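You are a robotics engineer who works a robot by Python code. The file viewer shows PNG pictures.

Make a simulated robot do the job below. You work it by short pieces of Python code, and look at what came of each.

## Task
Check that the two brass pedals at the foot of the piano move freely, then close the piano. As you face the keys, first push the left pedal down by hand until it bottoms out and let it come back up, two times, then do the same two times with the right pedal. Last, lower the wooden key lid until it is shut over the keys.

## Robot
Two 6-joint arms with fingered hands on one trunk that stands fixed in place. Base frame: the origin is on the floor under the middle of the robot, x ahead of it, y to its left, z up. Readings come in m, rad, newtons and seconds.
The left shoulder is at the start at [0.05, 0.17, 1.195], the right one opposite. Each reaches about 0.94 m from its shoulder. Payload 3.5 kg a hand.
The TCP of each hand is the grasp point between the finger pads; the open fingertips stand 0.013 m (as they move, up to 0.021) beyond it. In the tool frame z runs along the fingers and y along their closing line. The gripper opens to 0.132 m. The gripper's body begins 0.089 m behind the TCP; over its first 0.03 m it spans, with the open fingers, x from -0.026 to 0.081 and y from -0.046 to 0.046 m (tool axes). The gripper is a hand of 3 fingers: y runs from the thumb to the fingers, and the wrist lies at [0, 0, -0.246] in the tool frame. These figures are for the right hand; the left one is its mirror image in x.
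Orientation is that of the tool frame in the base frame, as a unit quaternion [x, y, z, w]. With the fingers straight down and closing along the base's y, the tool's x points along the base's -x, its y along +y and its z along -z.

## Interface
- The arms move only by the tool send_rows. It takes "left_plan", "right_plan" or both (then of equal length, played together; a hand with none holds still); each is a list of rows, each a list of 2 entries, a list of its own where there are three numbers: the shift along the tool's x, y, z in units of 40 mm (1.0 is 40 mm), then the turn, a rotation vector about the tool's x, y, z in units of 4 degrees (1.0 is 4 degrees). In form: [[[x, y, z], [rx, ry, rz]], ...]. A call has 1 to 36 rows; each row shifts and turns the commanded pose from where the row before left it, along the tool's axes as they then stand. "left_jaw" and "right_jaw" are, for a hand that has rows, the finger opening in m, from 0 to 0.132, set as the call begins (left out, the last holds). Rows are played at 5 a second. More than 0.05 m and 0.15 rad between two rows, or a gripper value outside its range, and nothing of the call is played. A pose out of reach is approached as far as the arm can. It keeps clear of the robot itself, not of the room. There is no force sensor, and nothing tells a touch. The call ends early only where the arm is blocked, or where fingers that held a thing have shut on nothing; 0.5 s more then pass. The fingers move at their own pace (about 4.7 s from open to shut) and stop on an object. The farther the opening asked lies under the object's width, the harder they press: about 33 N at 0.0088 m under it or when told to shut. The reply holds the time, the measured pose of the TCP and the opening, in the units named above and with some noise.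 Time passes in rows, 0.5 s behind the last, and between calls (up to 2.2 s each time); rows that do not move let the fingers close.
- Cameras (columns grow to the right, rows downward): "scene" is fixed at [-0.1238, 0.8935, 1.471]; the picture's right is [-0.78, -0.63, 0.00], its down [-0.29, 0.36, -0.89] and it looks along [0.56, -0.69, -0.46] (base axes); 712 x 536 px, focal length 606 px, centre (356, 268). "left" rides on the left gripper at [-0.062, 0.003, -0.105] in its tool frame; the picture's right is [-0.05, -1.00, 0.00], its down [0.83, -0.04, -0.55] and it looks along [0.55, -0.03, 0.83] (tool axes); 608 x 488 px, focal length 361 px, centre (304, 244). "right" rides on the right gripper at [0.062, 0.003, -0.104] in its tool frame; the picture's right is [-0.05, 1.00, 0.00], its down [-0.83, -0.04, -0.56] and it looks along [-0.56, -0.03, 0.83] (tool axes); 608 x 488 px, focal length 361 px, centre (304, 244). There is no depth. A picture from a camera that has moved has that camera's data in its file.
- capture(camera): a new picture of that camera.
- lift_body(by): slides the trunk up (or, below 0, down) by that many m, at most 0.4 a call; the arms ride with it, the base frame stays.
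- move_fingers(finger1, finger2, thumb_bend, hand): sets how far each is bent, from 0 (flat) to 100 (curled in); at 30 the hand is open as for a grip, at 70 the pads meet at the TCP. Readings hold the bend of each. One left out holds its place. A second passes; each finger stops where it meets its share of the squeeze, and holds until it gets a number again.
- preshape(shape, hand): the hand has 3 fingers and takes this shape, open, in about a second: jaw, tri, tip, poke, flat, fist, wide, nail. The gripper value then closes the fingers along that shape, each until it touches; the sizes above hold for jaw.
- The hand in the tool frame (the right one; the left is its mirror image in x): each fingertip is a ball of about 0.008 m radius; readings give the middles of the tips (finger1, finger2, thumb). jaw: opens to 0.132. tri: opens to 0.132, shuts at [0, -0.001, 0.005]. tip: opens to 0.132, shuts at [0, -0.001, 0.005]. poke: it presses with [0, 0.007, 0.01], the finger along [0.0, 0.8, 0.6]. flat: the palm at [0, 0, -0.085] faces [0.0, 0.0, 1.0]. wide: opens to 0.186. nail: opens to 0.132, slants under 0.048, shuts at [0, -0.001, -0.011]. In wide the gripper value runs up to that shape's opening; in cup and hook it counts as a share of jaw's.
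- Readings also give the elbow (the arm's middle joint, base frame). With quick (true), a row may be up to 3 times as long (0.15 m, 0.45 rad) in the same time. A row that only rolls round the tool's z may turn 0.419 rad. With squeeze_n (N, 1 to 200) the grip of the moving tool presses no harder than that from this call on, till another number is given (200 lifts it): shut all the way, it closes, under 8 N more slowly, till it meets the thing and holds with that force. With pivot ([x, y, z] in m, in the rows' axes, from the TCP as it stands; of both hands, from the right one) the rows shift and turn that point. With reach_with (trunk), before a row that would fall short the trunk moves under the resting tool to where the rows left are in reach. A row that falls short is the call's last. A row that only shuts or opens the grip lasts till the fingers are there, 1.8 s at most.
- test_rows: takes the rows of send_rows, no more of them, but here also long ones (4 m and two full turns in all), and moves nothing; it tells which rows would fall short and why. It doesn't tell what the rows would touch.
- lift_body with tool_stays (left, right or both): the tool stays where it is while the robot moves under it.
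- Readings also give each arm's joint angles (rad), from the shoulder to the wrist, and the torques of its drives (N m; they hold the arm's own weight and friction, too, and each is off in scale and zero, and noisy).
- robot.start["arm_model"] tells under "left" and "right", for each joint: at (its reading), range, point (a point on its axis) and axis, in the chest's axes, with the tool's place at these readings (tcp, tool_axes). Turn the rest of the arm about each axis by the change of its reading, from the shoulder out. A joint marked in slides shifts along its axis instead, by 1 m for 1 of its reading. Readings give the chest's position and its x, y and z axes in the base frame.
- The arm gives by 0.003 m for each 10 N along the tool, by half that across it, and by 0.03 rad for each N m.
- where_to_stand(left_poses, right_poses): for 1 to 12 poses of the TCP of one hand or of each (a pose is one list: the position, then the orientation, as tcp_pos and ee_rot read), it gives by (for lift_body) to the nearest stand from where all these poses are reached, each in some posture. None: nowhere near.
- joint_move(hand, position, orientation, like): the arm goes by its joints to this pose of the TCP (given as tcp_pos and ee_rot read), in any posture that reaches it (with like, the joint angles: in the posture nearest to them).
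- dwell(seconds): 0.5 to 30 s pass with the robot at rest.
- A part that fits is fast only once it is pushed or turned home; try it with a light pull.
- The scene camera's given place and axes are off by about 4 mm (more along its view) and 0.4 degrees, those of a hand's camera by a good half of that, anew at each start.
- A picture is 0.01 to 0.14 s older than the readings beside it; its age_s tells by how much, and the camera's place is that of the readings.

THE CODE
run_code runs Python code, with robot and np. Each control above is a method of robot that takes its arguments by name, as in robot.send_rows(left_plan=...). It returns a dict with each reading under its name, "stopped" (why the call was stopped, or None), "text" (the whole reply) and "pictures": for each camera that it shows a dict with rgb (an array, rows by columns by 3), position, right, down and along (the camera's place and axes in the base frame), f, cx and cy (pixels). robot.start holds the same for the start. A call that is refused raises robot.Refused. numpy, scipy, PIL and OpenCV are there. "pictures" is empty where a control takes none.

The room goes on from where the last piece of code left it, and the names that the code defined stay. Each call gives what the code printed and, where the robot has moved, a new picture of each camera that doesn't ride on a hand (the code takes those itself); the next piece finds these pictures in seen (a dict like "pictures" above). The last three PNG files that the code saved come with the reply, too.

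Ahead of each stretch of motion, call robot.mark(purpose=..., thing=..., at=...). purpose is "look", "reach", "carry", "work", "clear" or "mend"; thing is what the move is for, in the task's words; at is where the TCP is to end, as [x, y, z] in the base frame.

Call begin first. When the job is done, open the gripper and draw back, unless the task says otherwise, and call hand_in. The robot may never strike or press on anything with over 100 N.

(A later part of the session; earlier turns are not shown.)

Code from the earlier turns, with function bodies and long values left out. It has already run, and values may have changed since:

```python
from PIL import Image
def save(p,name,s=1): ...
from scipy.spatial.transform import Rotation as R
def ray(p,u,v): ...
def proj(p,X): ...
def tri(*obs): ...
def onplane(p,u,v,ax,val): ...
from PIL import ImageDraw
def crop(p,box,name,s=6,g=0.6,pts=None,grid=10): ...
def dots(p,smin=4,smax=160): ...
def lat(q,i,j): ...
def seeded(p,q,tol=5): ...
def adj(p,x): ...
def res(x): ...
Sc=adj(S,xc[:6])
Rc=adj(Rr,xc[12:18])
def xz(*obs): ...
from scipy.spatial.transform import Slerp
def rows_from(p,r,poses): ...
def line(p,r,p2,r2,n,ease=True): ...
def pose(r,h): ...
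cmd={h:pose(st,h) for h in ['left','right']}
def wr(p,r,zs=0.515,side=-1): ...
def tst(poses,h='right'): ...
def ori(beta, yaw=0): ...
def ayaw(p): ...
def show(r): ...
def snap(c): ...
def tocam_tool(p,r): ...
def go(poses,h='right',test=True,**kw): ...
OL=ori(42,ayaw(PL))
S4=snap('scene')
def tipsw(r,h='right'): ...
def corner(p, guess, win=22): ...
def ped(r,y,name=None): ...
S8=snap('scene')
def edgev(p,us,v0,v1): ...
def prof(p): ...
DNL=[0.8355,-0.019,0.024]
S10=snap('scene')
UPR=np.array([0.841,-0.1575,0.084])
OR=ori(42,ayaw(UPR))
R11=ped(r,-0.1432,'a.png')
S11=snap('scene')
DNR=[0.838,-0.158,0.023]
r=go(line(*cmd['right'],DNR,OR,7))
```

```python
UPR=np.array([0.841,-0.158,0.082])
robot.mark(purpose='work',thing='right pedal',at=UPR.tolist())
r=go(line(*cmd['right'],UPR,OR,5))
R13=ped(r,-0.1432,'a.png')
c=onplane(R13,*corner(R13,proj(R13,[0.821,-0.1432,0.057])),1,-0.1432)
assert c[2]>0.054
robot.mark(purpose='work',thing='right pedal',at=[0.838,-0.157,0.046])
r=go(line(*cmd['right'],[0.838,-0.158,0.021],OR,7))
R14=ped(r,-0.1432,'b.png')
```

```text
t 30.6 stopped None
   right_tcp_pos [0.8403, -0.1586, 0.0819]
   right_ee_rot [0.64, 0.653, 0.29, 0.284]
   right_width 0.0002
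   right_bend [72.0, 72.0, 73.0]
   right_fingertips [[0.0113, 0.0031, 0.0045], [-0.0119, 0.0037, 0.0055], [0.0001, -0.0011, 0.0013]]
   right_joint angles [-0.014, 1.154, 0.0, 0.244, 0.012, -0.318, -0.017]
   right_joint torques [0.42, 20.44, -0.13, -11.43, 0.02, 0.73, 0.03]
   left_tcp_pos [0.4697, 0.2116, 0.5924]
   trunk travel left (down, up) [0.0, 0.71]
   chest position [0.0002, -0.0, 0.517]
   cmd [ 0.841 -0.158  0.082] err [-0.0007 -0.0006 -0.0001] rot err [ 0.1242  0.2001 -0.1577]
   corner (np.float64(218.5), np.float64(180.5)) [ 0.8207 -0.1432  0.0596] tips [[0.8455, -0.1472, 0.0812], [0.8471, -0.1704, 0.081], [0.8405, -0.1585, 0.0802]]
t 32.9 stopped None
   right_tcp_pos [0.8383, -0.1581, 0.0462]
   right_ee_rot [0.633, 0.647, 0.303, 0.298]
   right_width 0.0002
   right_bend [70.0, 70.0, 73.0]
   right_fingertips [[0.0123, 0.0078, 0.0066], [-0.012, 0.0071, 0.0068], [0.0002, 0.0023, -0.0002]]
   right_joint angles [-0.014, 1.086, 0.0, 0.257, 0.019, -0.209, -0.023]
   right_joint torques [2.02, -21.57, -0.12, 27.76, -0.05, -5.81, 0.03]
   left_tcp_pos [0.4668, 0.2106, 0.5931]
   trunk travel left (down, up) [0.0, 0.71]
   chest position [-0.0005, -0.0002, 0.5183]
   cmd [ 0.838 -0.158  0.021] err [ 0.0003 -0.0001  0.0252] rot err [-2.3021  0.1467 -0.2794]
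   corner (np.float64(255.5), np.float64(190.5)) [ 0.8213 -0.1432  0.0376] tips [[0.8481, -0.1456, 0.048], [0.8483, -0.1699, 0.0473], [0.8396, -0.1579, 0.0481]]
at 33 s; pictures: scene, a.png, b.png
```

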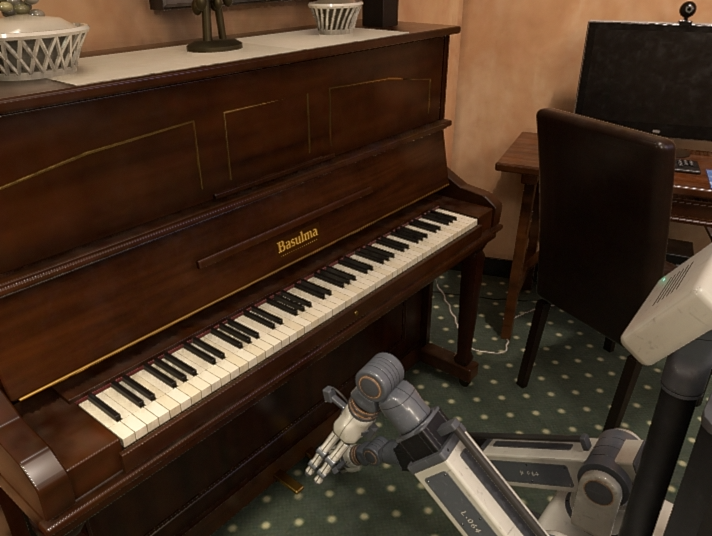

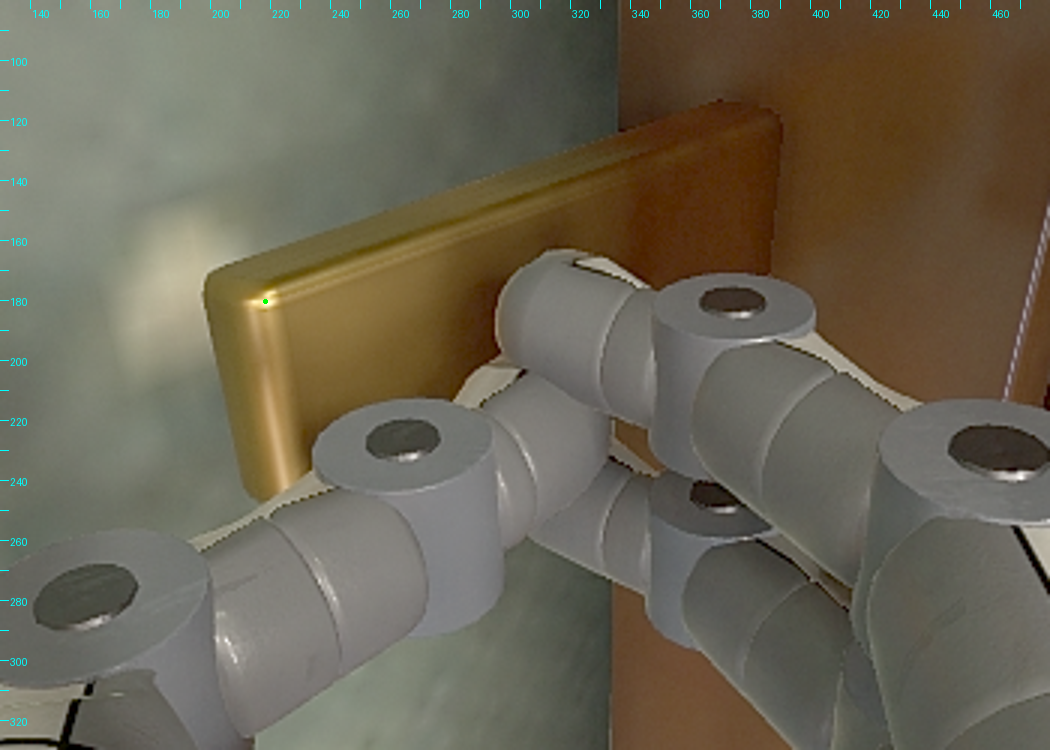

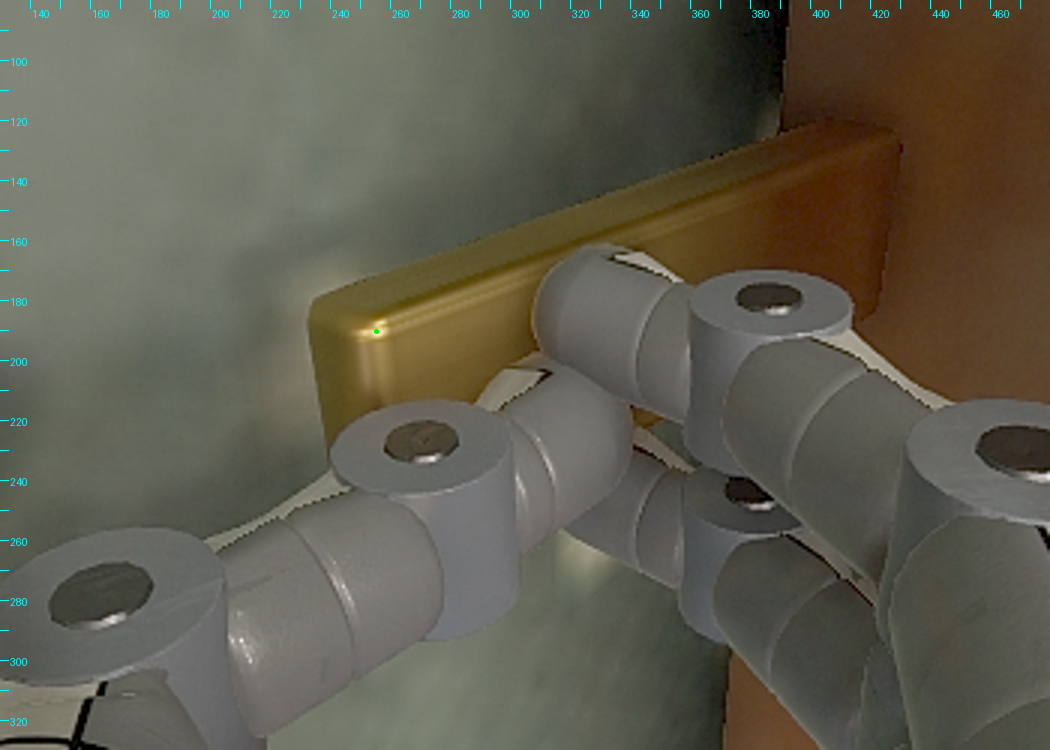

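```python
RET=np.array([0.595,0.05,0.245]);OT=ori(15,0)
up=line(*cmd['right'],[0.839,-0.158,0.078],OR,5,ease=False)
n=13;s=np.arange(1,n+1)/n;s=0.55*s+0.45*(0.5-0.5*np.cos(np.pi*s))
A=np.array([0.839,-0.158,0.078]);B=np.array([0.825,-0.145,0.135])
sl=Slerp([0,1],R.concatenate([OR,OT]))
tt=np.linspace(0,1,400);cur=((1-tt)**2)[:,None]*A+(2*tt*(1-tt))[:,None]*B+(tt**2)[:,None]*RET
al=np.r_[0,np.cumsum(np.linalg.norm(np.diff(cur,axis=0),axis=1))];al/=al[-1]
back=[(np.array([np.interp(t,al,cur[:,k]) for k in range(3)]),sl(min(t,1))) for t in s]
print([wr(p,q) for p,q in back])
robot.mark(purpose='clear',thing='right pedal',at=RET.tolist())
r=go(up+back)
R15=snap('right');save(R15,'a.png',1.5)
S15=snap('scene');crop(S15,(240,410,370,520),'c.png',8,0.6)
print(r['text'])
```

```text
[(np.float64(0.651), np.float64(-23.7)), (np.float64(0.631), np.float64(-23.5)), (np.float64(0.609), np.float64(-23.5)), (np.float64(0.584), np.float64(-23.7)), (np.float64(0.558), np.float64(-24.2)), (np.float64(0.532), np.float64(-24.7)), (np.float64(0.508), np.float64(-25.4)), (np.float64(0.487), np.float64(-26.1)), (np.float64(0.469), np.float64(-26.8)), (np.float64(0.455), np.float64(-27.5)), (np.float64(0.444), np.float64(-28.0)), (np.float64(0.436), np.float64(-28.4)), (np.float64(0.431), np.float64(-28.6))]
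t 37.0 stopped None
   right_tcp_pos [0.5928, 0.0504, 0.2422]
   right_ee_rot [0.561, 0.562, 0.43, 0.43]
   right_width 0.0002
   right_bend [72.0, 72.0, 73.0]
   right_fingertips [[0.012, 0.0039, 0.0054], [-0.0121, 0.0036, 0.0054], [0.0002, -0.0037, 0.0005]]
   right_joint angles [-0.625, 1.061, 0.0, 0.01, -1.84, -0.625, 2.086]
   right_joint torques [-0.11, 12.86, -0.21, -13.76, -0.63, -0.46, 0.03]
   left_tcp_pos [0.4693, 0.2117, 0.5903]
   trunk travel left (down, up) [0.0, 0.71]
   chest position [-0.0, -0.0002, 0.5162]
   cmd [0.595 0.05  0.245] err [-0.0022  0.0004 -0.0028] rot err [ 0.1098  0.0493 -0.0643]
t: 37.0
left_tcp_pos: [0.4693, 0.2117, 0.5903]
left_ee_rot: [0.001, 0.982, 0.001, 0.19]
left_width: 0.132
left_shape: jaw
left_bend: [30.0, 30.0, 30.0]
left_fingertips: [[-0.0116, 0.0734, 0.0051], [0.0118, 0.0744, 0.0053], [0.0001, -0.0753, 0.0045]]
left_joint angles: [0.12, 2.314, 0.0, 0.028, 0.045, -1.934, 1.473]
left_joint torques: [-1.4, 7.71, 2.61, 15.67, 0.33, 0.42, 0.15]
left_elbow: [0.3015, 0.2008, 0.7525]
right_tcp_pos: [0.5928, 0.0504, 0.2422]
right_ee_rot: [0.561, 0.562, 0.43, 0.43]
right_width: 0.0002
right_shape: jaw
right_bend: [72.0, 72.0, 73.0]
right_fingertips: [[0.012, 0.0039, 0.0054], [-0.0121, 0.0036, 0.0054], [0.0002, -0.0037, 0.0005]]
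right_joint angles: [-0.625, 1.061, 0.0, 0.01, -1.84, -0.625, 2.086]
right_joint torques: [-0.11, 12.86, -0.21, -13.76, -0.63, -0.46, 0.03]
right_elbow: [0.2821, -0.0001, 0.357]
right joints allow a turn about the tool's z of: [0.873, -5.061]
trunk travel left (down, up): [0.0, 0.71]
chest position: [-0.0, -0.0002, 0.5162]
chest axes: [[1.0, 0.0, -0.0006], [0.0, 1.0, -0.0003], [0.0006, 0.0003, 1.0]]
at 37 s; pictures: scene, a.png, c.png
```

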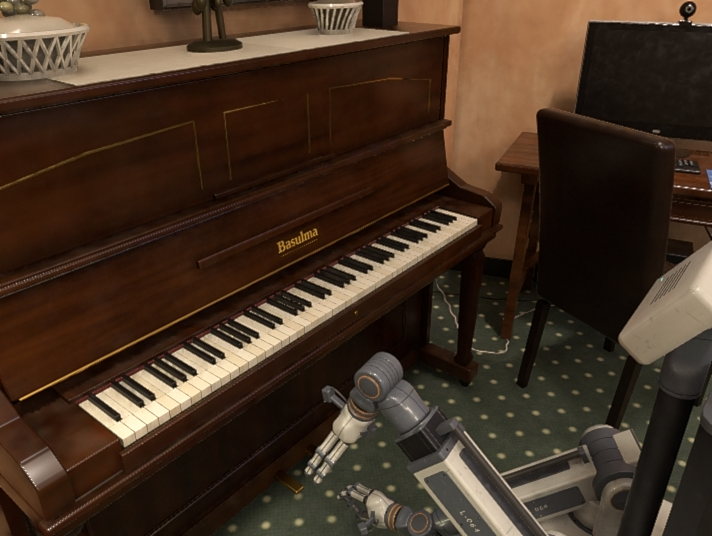

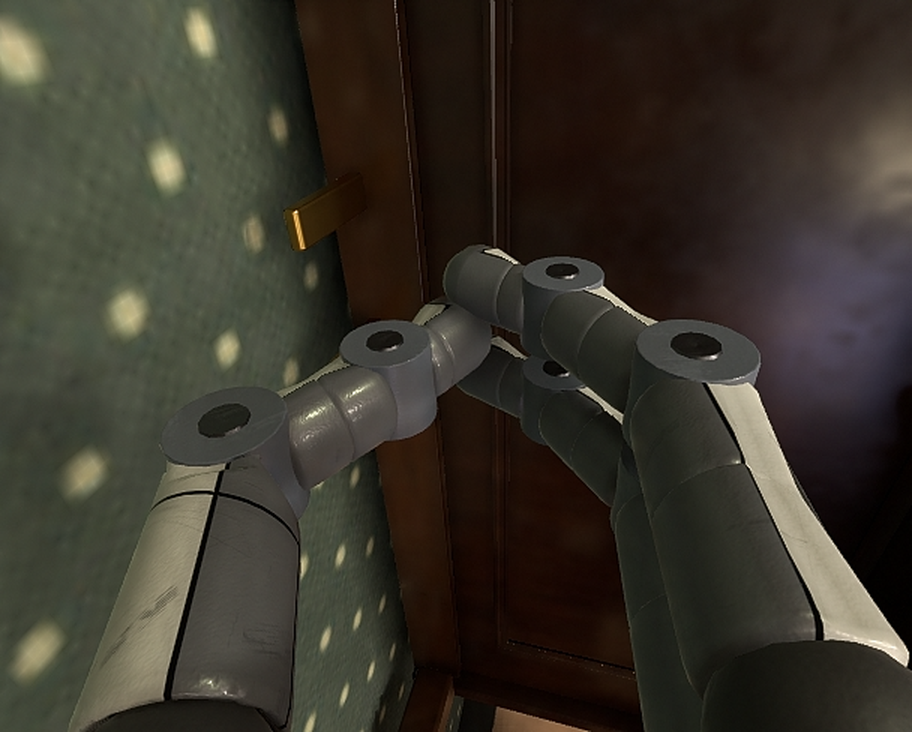

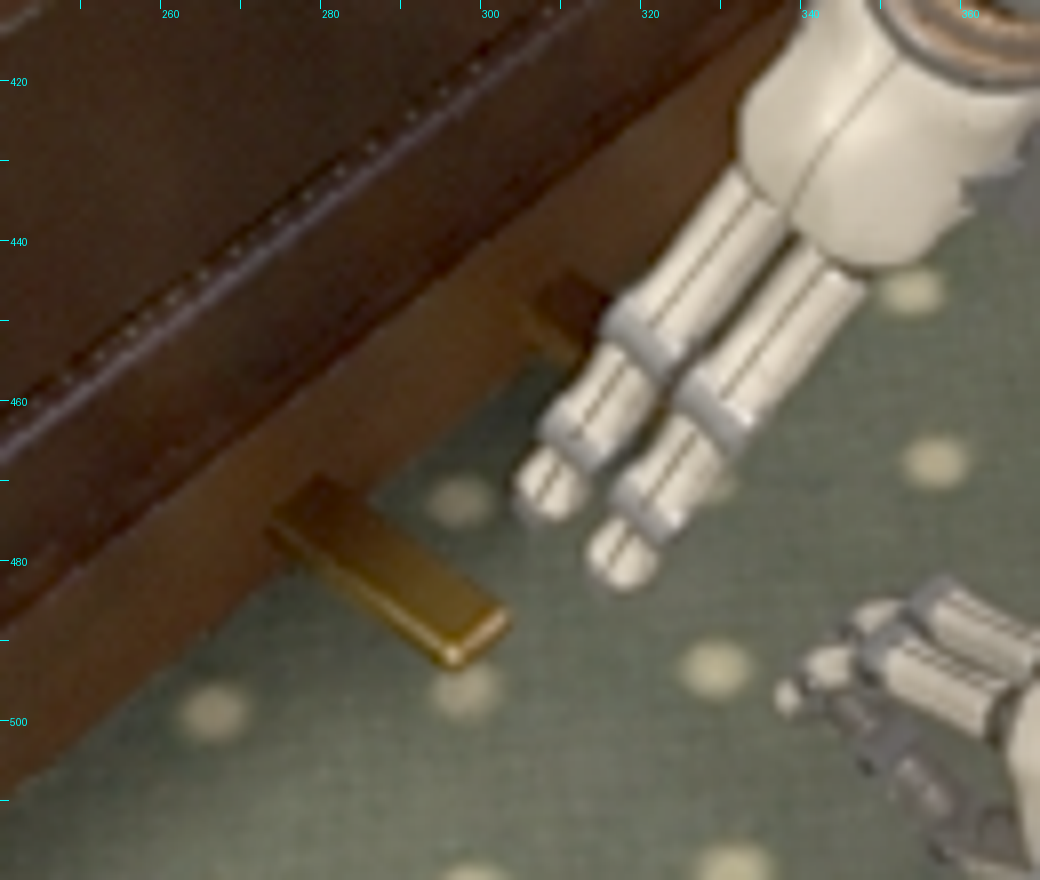

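```python
robot.mark(purpose='reach',thing='key lid',at=[0.855,0.05,0.99])
r=robot.lift_body(by=0.4);show(r)
R16=snap('right')
assert r['stopped'] is None
r=robot.lift_body(by=0.12);show(r)
R17=snap('right');S17=snap('scene');L17=snap('left')
crop(R16,(0,0,608,488),'a.png',2,0.6,grid=20);crop(R17,(0,0,608,488),'b.png',2,0.6,grid=20);crop(S17,(240,410,370,520),'c.png',8,0.6)
```

```text
t 43.0 stopped None
   right_tcp_pos [0.5931, 0.0499, 0.641]
   right_ee_rot [0.561, 0.562, 0.43, 0.43]
   right_width 0.0002
   right_bend [72.0, 72.0, 72.0]
   right_fingertips [[0.012, 0.0039, 0.0054], [-0.0121, 0.0036, 0.0054], [-0.0002, -0.0039, 0.0001]]
   right_joint angles [-0.623, 1.072, 0.0, 0.009, -1.829, -0.62, 2.068]
   right_joint torques [0.23, 13.74, -0.21, -14.11, -0.64, -0.38, 0.08]
   left_tcp_pos [0.4695, 0.2099, 0.9903]
   trunk travel left (down, up) [-0.4, 0.31]
   chest position [0.0016, -0.001, 0.9123]
t 45.1 stopped None
   right_tcp_pos [0.5938, 0.0513, 0.7612]
   right_ee_rot [0.561, 0.561, 0.43, 0.43]
   right_width 0.0002
   right_bend [72.0, 72.0, 73.0]
   right_fingertips [[0.012, 0.0039, 0.0054], [-0.012, 0.0029, 0.0047], [0.0001, -0.0044, 0.0016]]
   right_joint angles [-0.623, 1.063, 0.0, 0.01, -1.84, -0.623, 2.082]
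   right_joint torques [0.23, 13.67, -0.12, -14.19, -0.52, -0.31, -0.01]
   left_tcp_pos [0.4688, 0.2105, 1.1091]
   trunk travel left (down, up) [-0.52, 0.19]
   chest position [0.0012, -0.0001, 1.0342]
at 45 s; pictures: scene, a.png, b.png, c.png
```

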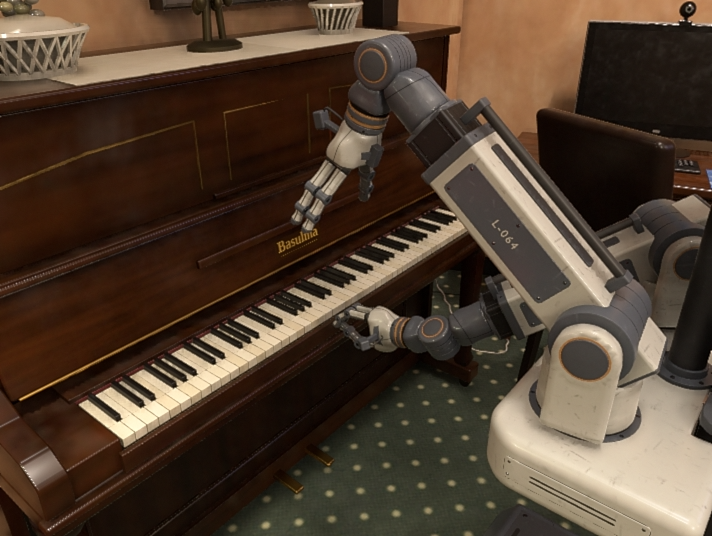

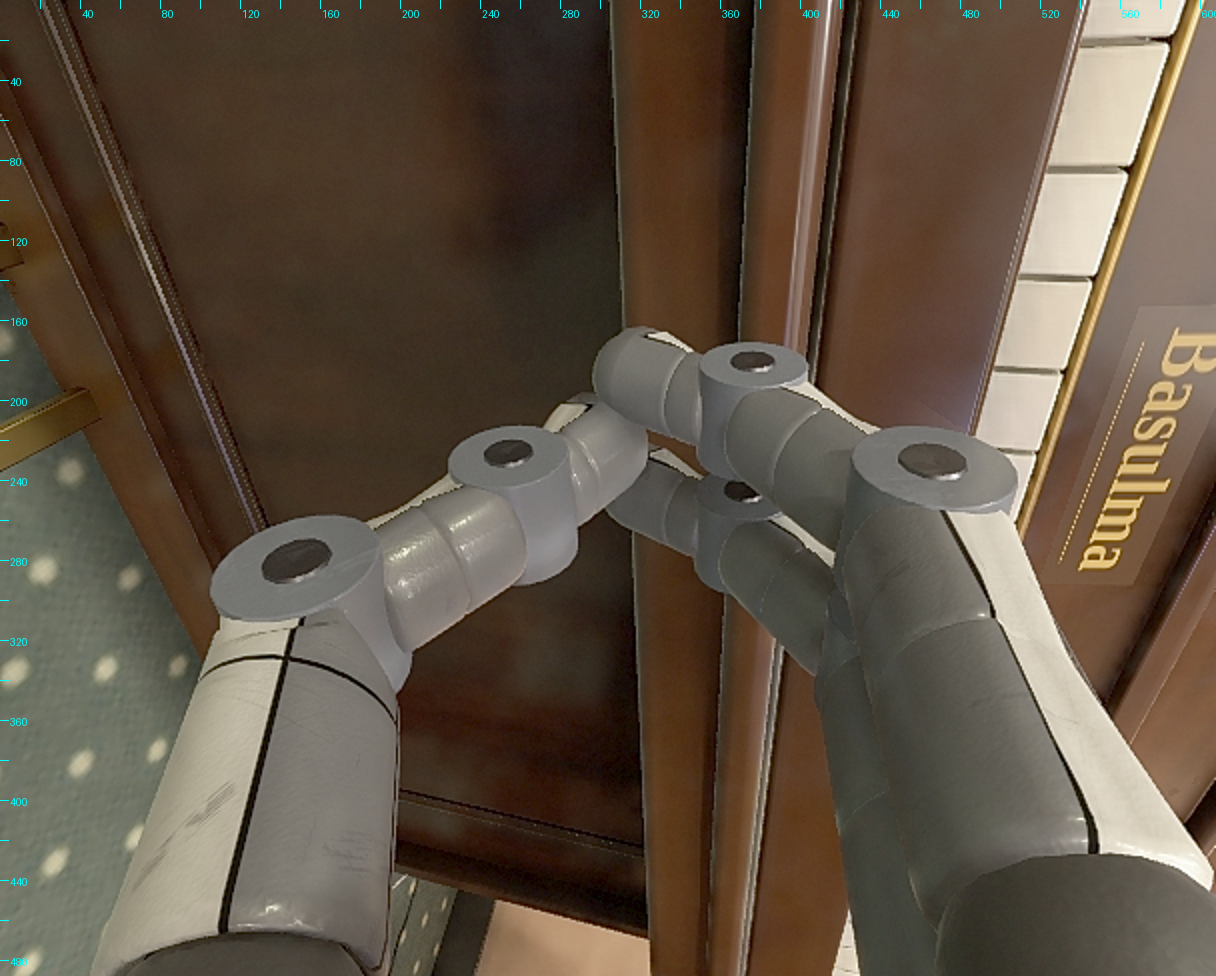

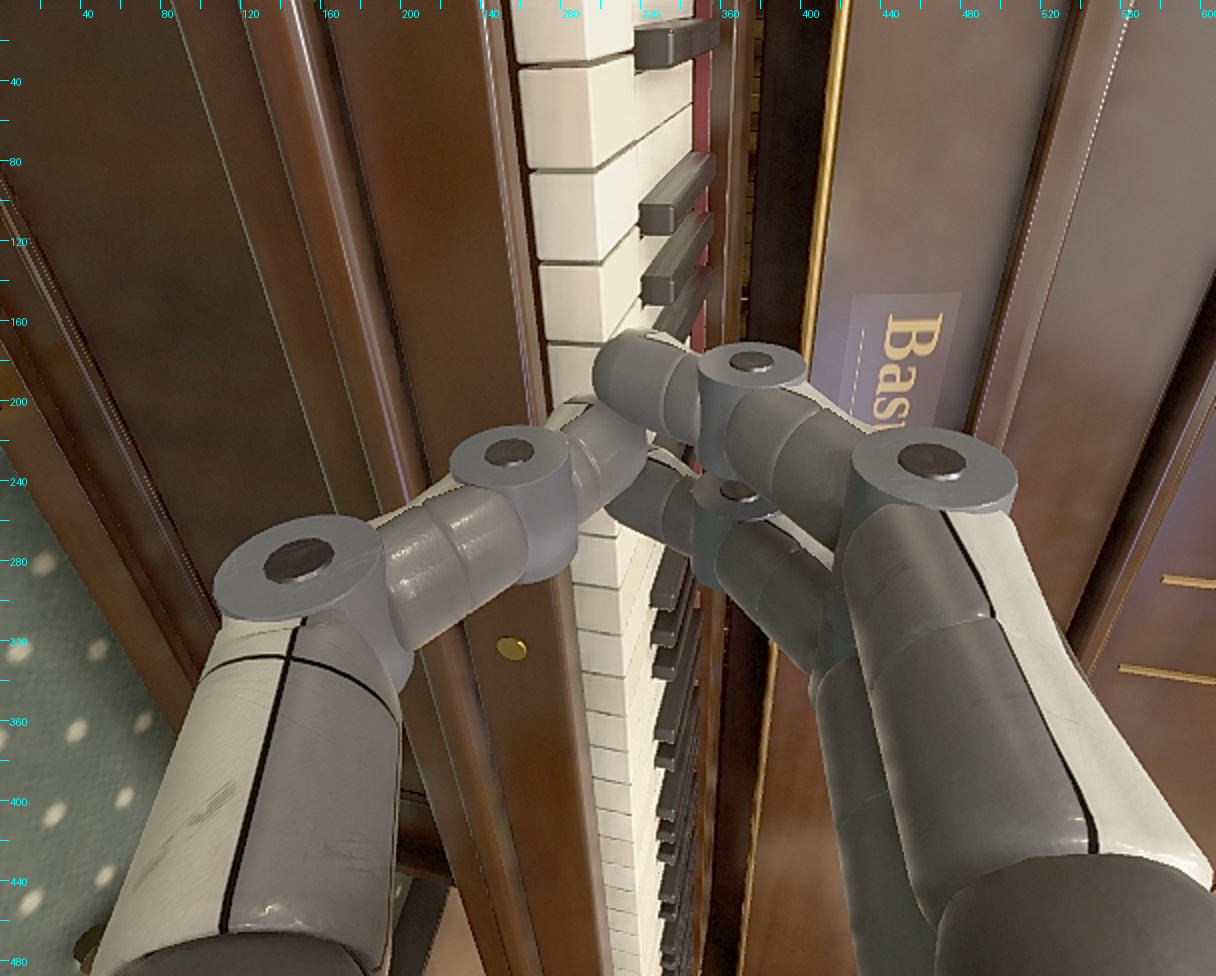

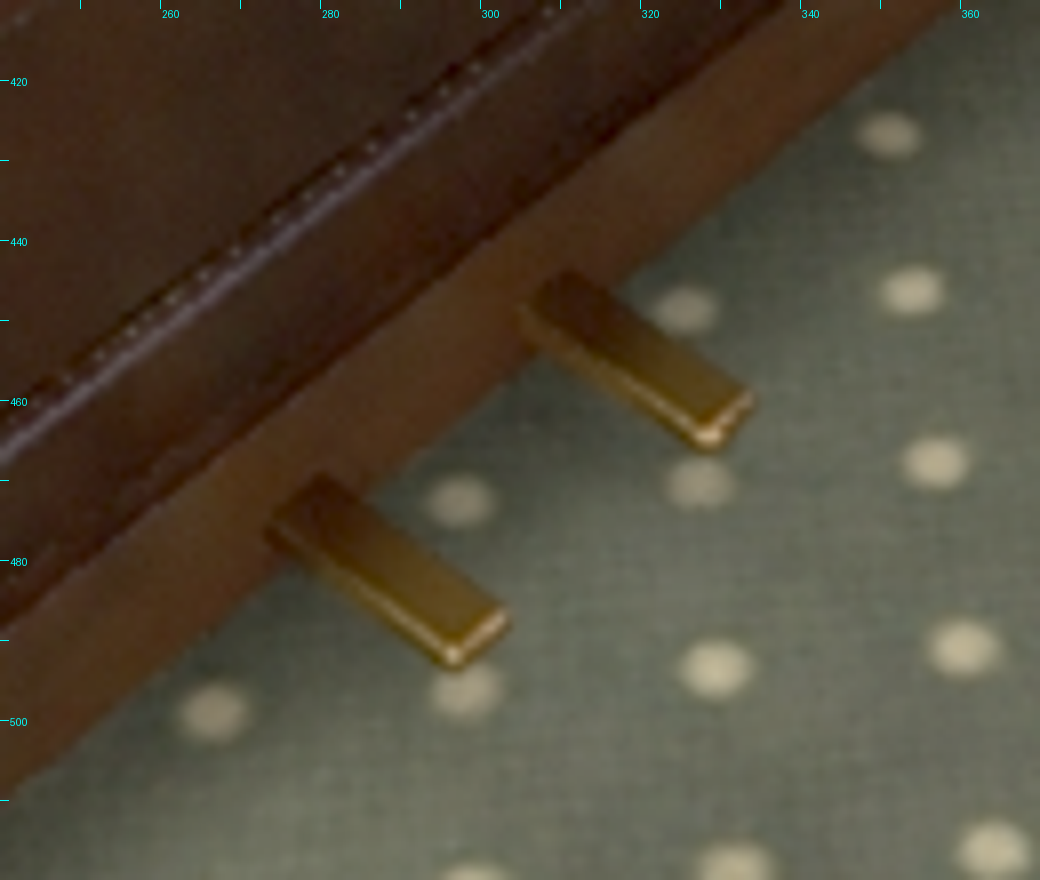

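```python
crop(R17,(520,110,608,350),'a.png',5.5,0.45)
print('key top front',xz((R16,570,70),(R17,295,60)))
print('keyslip top front',xz((R16,527,60),(R17,251,60)))
print('keyslip bottom',xz((R16,420,60),(R17,178,60)))
print('moulding top front',xz((R16,407,60),(R17,160,60)),'bottom',xz((R16,375,60),(R17,138,60)))
print('hinge',xz((R17,415,60),(Rc,460,238.7)),xz((R16,578,60),(R17,415,60),(Sc,280,269.7)))
print('ledge',xz((R17,519,60),(Rc,300,283.2)),xz((R17,547,60),(Rc,303,293.3)))
print('logo corner',tri((R17,480.5,146),(Sc,274,240.5)),tri((R17,425.5,147),(R16,569.5,153)))
```

```text
key top front [0.6752 0.7332]
keyslip top front [0.6665 0.7141]
keyslip bottom [0.6694 0.6731]
moulding top front [0.662  0.6678] bottom [0.6629 0.6544]
hinge [0.8396 0.7883] [0.8375 0.7892]
ledge [0.8508 0.8698] [0.8521 0.8904]
logo corner (array([ 0.858 , -0.0108,  0.8582]), [np.float64(0.002287498378701985), np.float64(0.0022874983787017585)]) (array([ 0.8365, -0.0055,  0.8061]), [np.float64(0.0010832314724933598), np.float64(0.0010832314724933435)])
at 45 s; pictures: a.png
```

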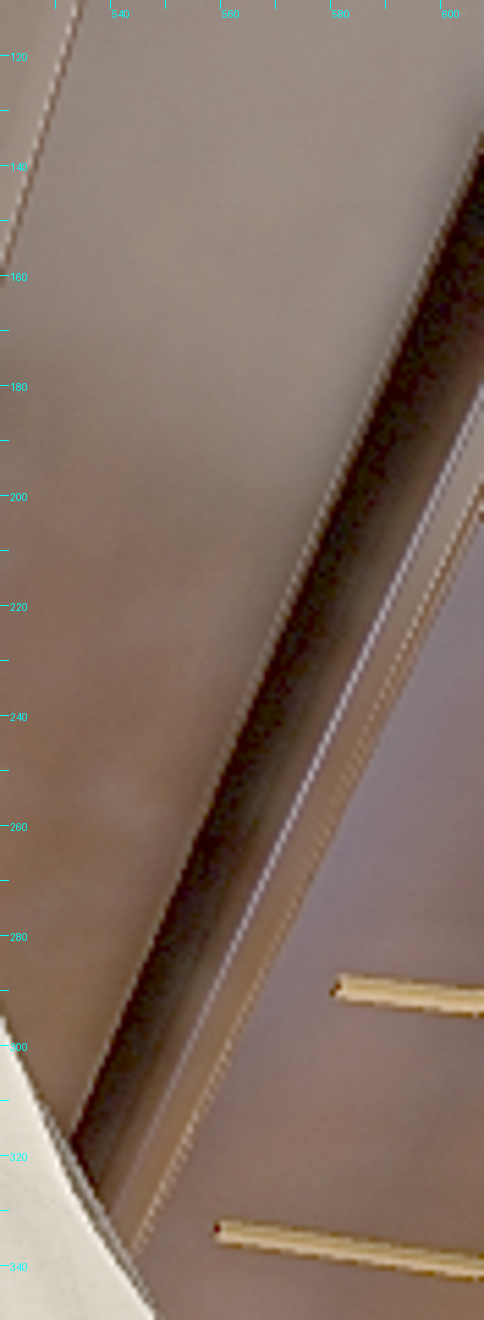

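```python
for nm,uv in [('inner corner',(566,240)),('lip lower hl',(581,240)),('lip upper hl',(587,240)),('silhouette',(589.5,240))]:
    o,d=ray(R17,*uv);print(nm,[ (x,round(o[2]+d[2]/d[0]*(x-o[0]),4)) for x in (0.845,0.85,0.86,0.88)])
    print('   with Rc',[xz((R17,*uv),(Rc,326,v)) for v in (343.4,351.6,360.2)])
    print('   with Sc',[xz((R17,*uv),(Sc,243,v)) for v in (205.3,201,196.6)])
PRE=np.array([0.80,0.05,1.0])
path=line(np.array([0.5935,0.0505,0.7615]),OT,PRE,OT,12)
print([wr(p,q,1.035) for p,q in path])
```

```text
inner corner [(0.845, np.float64(0.9513)), (0.85, np.float64(0.9535)), (0.86, np.float64(0.9581)), (0.88, np.float64(0.9672))]
   with Rc [array([0.8722, 0.9636]), array([0.8822, 0.9682]), array([0.8928, 0.973 ])]
   with Sc [array([0.8762, 0.9654]), array([0.8866, 0.9702]), array([0.8975, 0.9751])]
lip lower hl [(0.845, np.float64(0.9637)), (0.85, np.float64(0.9661)), (0.86, np.float64(0.971)), (0.88, np.float64(0.9808))]
   with Rc [array([0.8623, 0.9722]), array([0.8718, 0.9768]), array([0.8818, 0.9817])]
   with Sc [array([0.8625, 0.9723]), array([0.8725, 0.9772]), array([0.8828, 0.9822])]
lip upper hl [(0.845, np.float64(0.9686)), (0.85, np.float64(0.9711)), (0.86, np.float64(0.9761)), (0.88, np.float64(0.9862))]
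   with Rc [array([0.8585, 0.9754]), array([0.8678, 0.9801]), array([0.8776, 0.985 ])]
   with Sc [array([0.8574, 0.9748]), array([0.8672, 0.9798]), array([0.8773, 0.9849])]
silhouette [(0.845, np.float64(0.9706)), (0.85, np.float64(0.9732)), (0.86, np.float64(0.9783)), (0.88, np.float64(0.9884))]
   with Rc [array([0.857 , 0.9767]), array([0.8662, 0.9814]), array([0.8759, 0.9864])]
   with Sc [array([0.8553, 0.9759]), array([0.865 , 0.9808]), array([0.8751, 0.9859])]
[(np.float64(0.433), np.float64(-27.2)), (np.float64(0.437), np.float64(-24.6)), (np.float64(0.442), np.float64(-21.6)), (np.float64(0.45), np.float64(-18.2)), (np.float64(0.46), np.float64(-14.6)), (np.float64(0.473), np.float64(-11.0)), (np.float64(0.488), np.float64(-7.7)), (np.float64(0.505), np.float64(-4.6)), (np.float64(0.521), np.float64(-2.0)), (np.float64(0.536), np.float64(0.1)), (np.float64(0.548), np.float64(1.7)), (np.float64(0.558), np.float64(2.9))]
at 45 s; pictures: none, as the robot has not moved
```

```python
cmd['right']=(np.array([0.5935,0.0505,0.7615]),OT)
r=go(line(*cmd['right'],[0.755,0.05,0.925],OT,9),right_jaw=0.05)
R18=snap('right')
crop(R18,(0,0,608,488),'a.png',2,0.6,grid=20);crop(R18,(400,0,560,160),'b.png',7,0.5)
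```

```text
t 47.3 stopped None
   right_tcp_pos [0.7544, 0.0507, 0.9254]
   right_ee_rot [0.562, 0.563, 0.429, 0.429]
   right_width 0.0491
   right_bend [55.0, 55.0, 55.0]
   right_fingertips [[0.0115, 0.0328, 0.0059], [-0.0121, 0.0328, 0.0049], [-0.0002, -0.0331, 0.0052]]
   right_joint angles [-0.44, 1.485, 0.0, 0.098, -1.145, -0.468, 1.223]
   right_joint torques [0.4, 17.34, -0.13, -2.84, -0.59, 0.45, 0.08]
   left_tcp_pos [0.4697, 0.2105, 1.1111]
   trunk travel left (down, up) [-0.52, 0.19]
   chest position [0.0014, -0.0001, 1.0341]
   cmd [0.755 0.05  0.925] err [-0.0006  0.0007  0.0004] rot err [ 0.3369  0.0493 -0.0643]
at 47 s; pictures: scene, a.png, b.png
```

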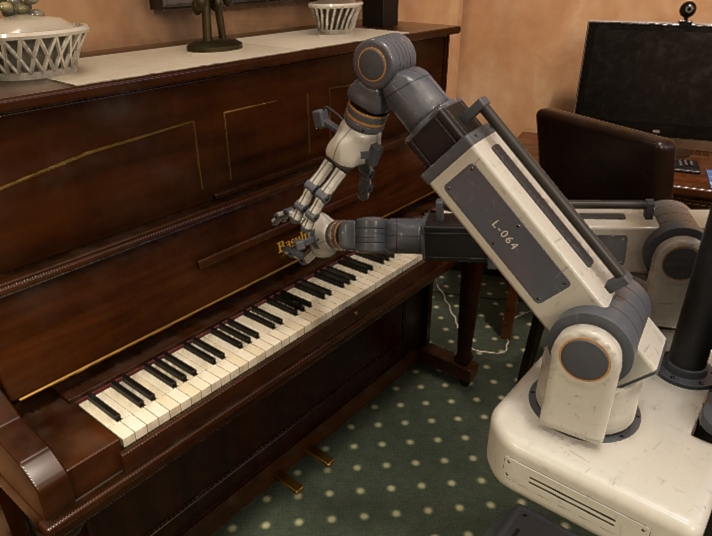

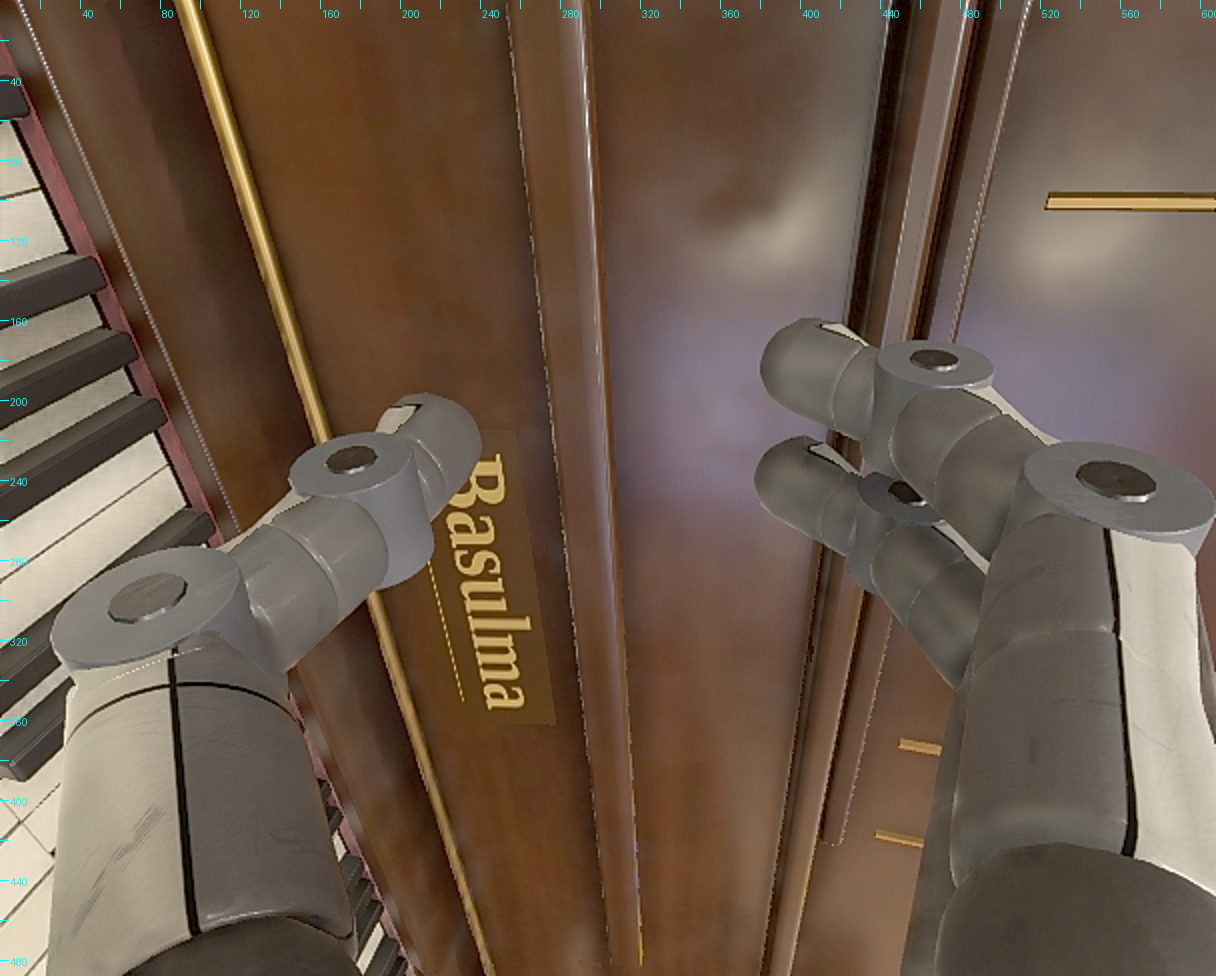

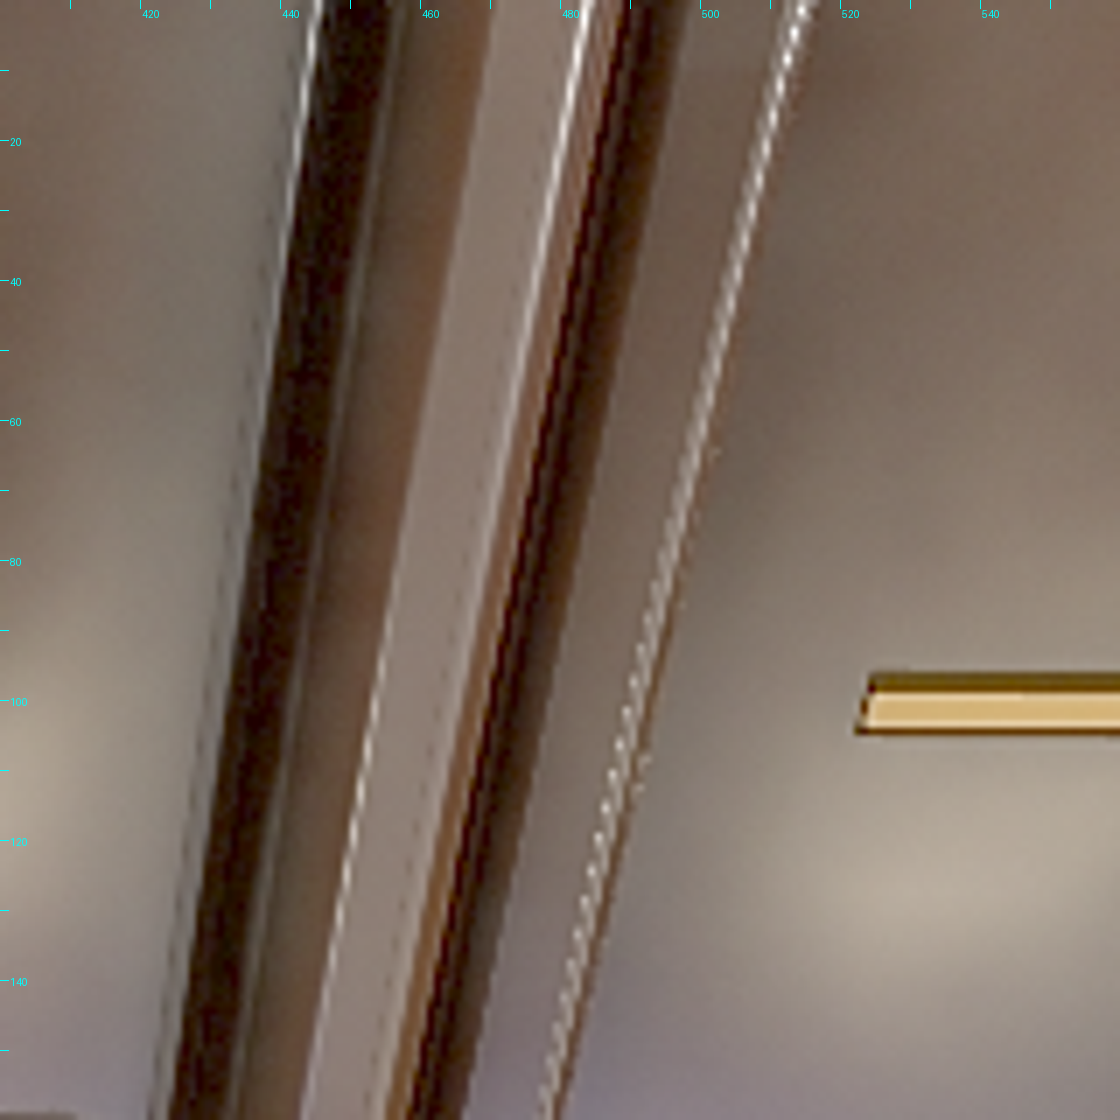

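```python
def rz(p,u,v):
    o,d=ray(p,u,v);return o[[0,2]],d[2]/d[0]
sets={'R18':(R18,[(435.3,80),(436.6,80),(444.7,80),(456.8,80),(467.5,80),(473,80),(481,80),(494,80),(497,80)],'red'),
'R17':(R17,[(565,240),(566.5,240),(574,240),(581,240),(587,240),(589.5,240)],'green'),
'Rc':(Rc,[(390,341.3),(390,349.3),(390,358.3),(350,377.2),(390,371.5),(390,379.3),(390,384)],'blue'),
'Sc':(Sc,[(243,205.3),(243,201),(243,196.6),(190,206.5),(230,190.8)],'orange')}
def plotrays(sets,name,x0=0.84,x1=0.93,z0=0.93,z1=1.02,extra=None):
    W=1200;k=W/(x1-x0);im=Image.new('RGB',(W,int((z1-z0)*k)),'white');d=ImageDraw.Draw(im)
    T=lambda x,z:((x-x0)*k,(z1-z)*k)
    for x in np.arange(x0,x1,0.01): d.line([T(x,z0),T(x,z1)],fill=(225,225,225));d.text(T(x,z1),'%.2f'%x,fill='black')
    for z in np.arange(z0,z1,0.01): d.line([T(x0,z),T(x1,z)],fill=(225,225,225));d.text(T(x0,z),'%.2f'%z,fill='black')
    for nm,(p,uvs,col) in sets.items():
        for i,uv in enumerate(uvs):
            o,m=rz(p,*uv);f=lambda x:o[1]+m*(x-o[0])
            d.line([T(x0,f(x0)),T(x1,f(x1))],fill=col);xx=x1-0.012;d.text(T(xx,f(xx)),nm+' %d'%i,fill=col)
    if extra: extra(d,T,k)
    im.save(name)
plotrays(sets,'a.png')
print('hinge',xz((R18,120,80),(R17,415,60)),'logo',tri((R17,480.5,146),(R18,258,215.5)))
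print('stripe',tri((R18,449,371),(R17,580.5,289),(Rc,439.5,396)))
print('ledge top',xz((R18,294,80),(R17,547,60),(Rc,303,293.3)))
```

```text
hinge [0.842  0.7883] logo (array([ 0.8562, -0.0091,  0.8568]), [np.float64(0.0009637770281396086), np.float64(0.0009637770281397619)])
stripe (array([ 0.9075, -0.2018,  1.0173]), [np.float64(0.0004986141965313873), np.float64(0.0005872748839021762), np.float64(0.00021429676233838136)])
ledge top [0.8522 0.8908]
at 47 s; pictures: a.png
```

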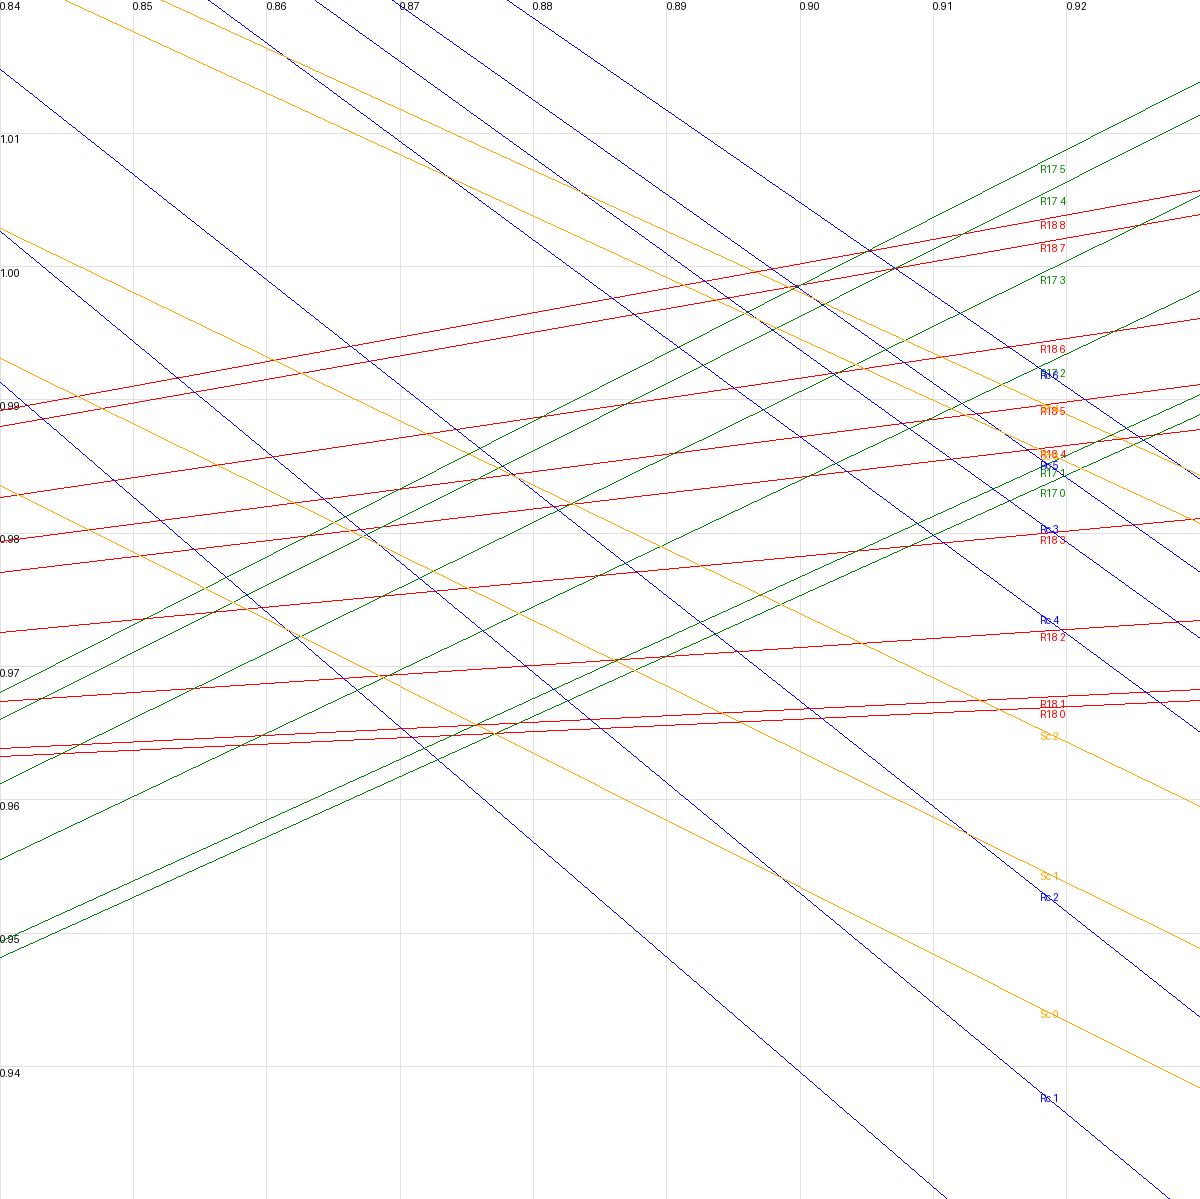

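```python
crop(R18,(240,40,320,120),'b.png',10,0.5);crop(R17,(490,20,570,100),'c.png',10,0.5)
sets={'R18':(R18,[(261.5,80),(270,80),(294,80),(299.5,80)],'red'),
'R17':(R17,[(519,60),(525,60),(547,60),(549,60)],'green'),
'Rc':(Rc,[(300,283.2),(303,293.3),(303,297.7)],'blue'),
'Sc':(Sc,[(215.5,262.3),(200,261.5),(200,260)],'orange')}
def ex(d,T,k): d.line([T(0.8562-0.174*0.06,0.7968),T(0.875,0.965)],fill='black')
plotrays(sets,'a.png',0.82,0.89,0.85,0.91,ex)
C=tocam_tool(robot.capture(camera='right')['pictures']['right'],r)
for nm,uv,x in [('th mid',(148,597),0.0125),('th dist',(351,459),0.011),('f mid',(1117,482),0.0235),('f dist',(933,358),0.0225)]:
    print(nm,onplane(C,uv[0]/2,uv[1]/2,0,x))
```

```text
th mid [ 0.0125 -0.049  -0.0462]
th dist [ 0.011  -0.0362 -0.0165]
f mid [ 0.0235  0.0481 -0.0486]
f dist [ 0.0225  0.0432 -0.0174]
at 47 s; pictures: b.png, c.png, a.png
```

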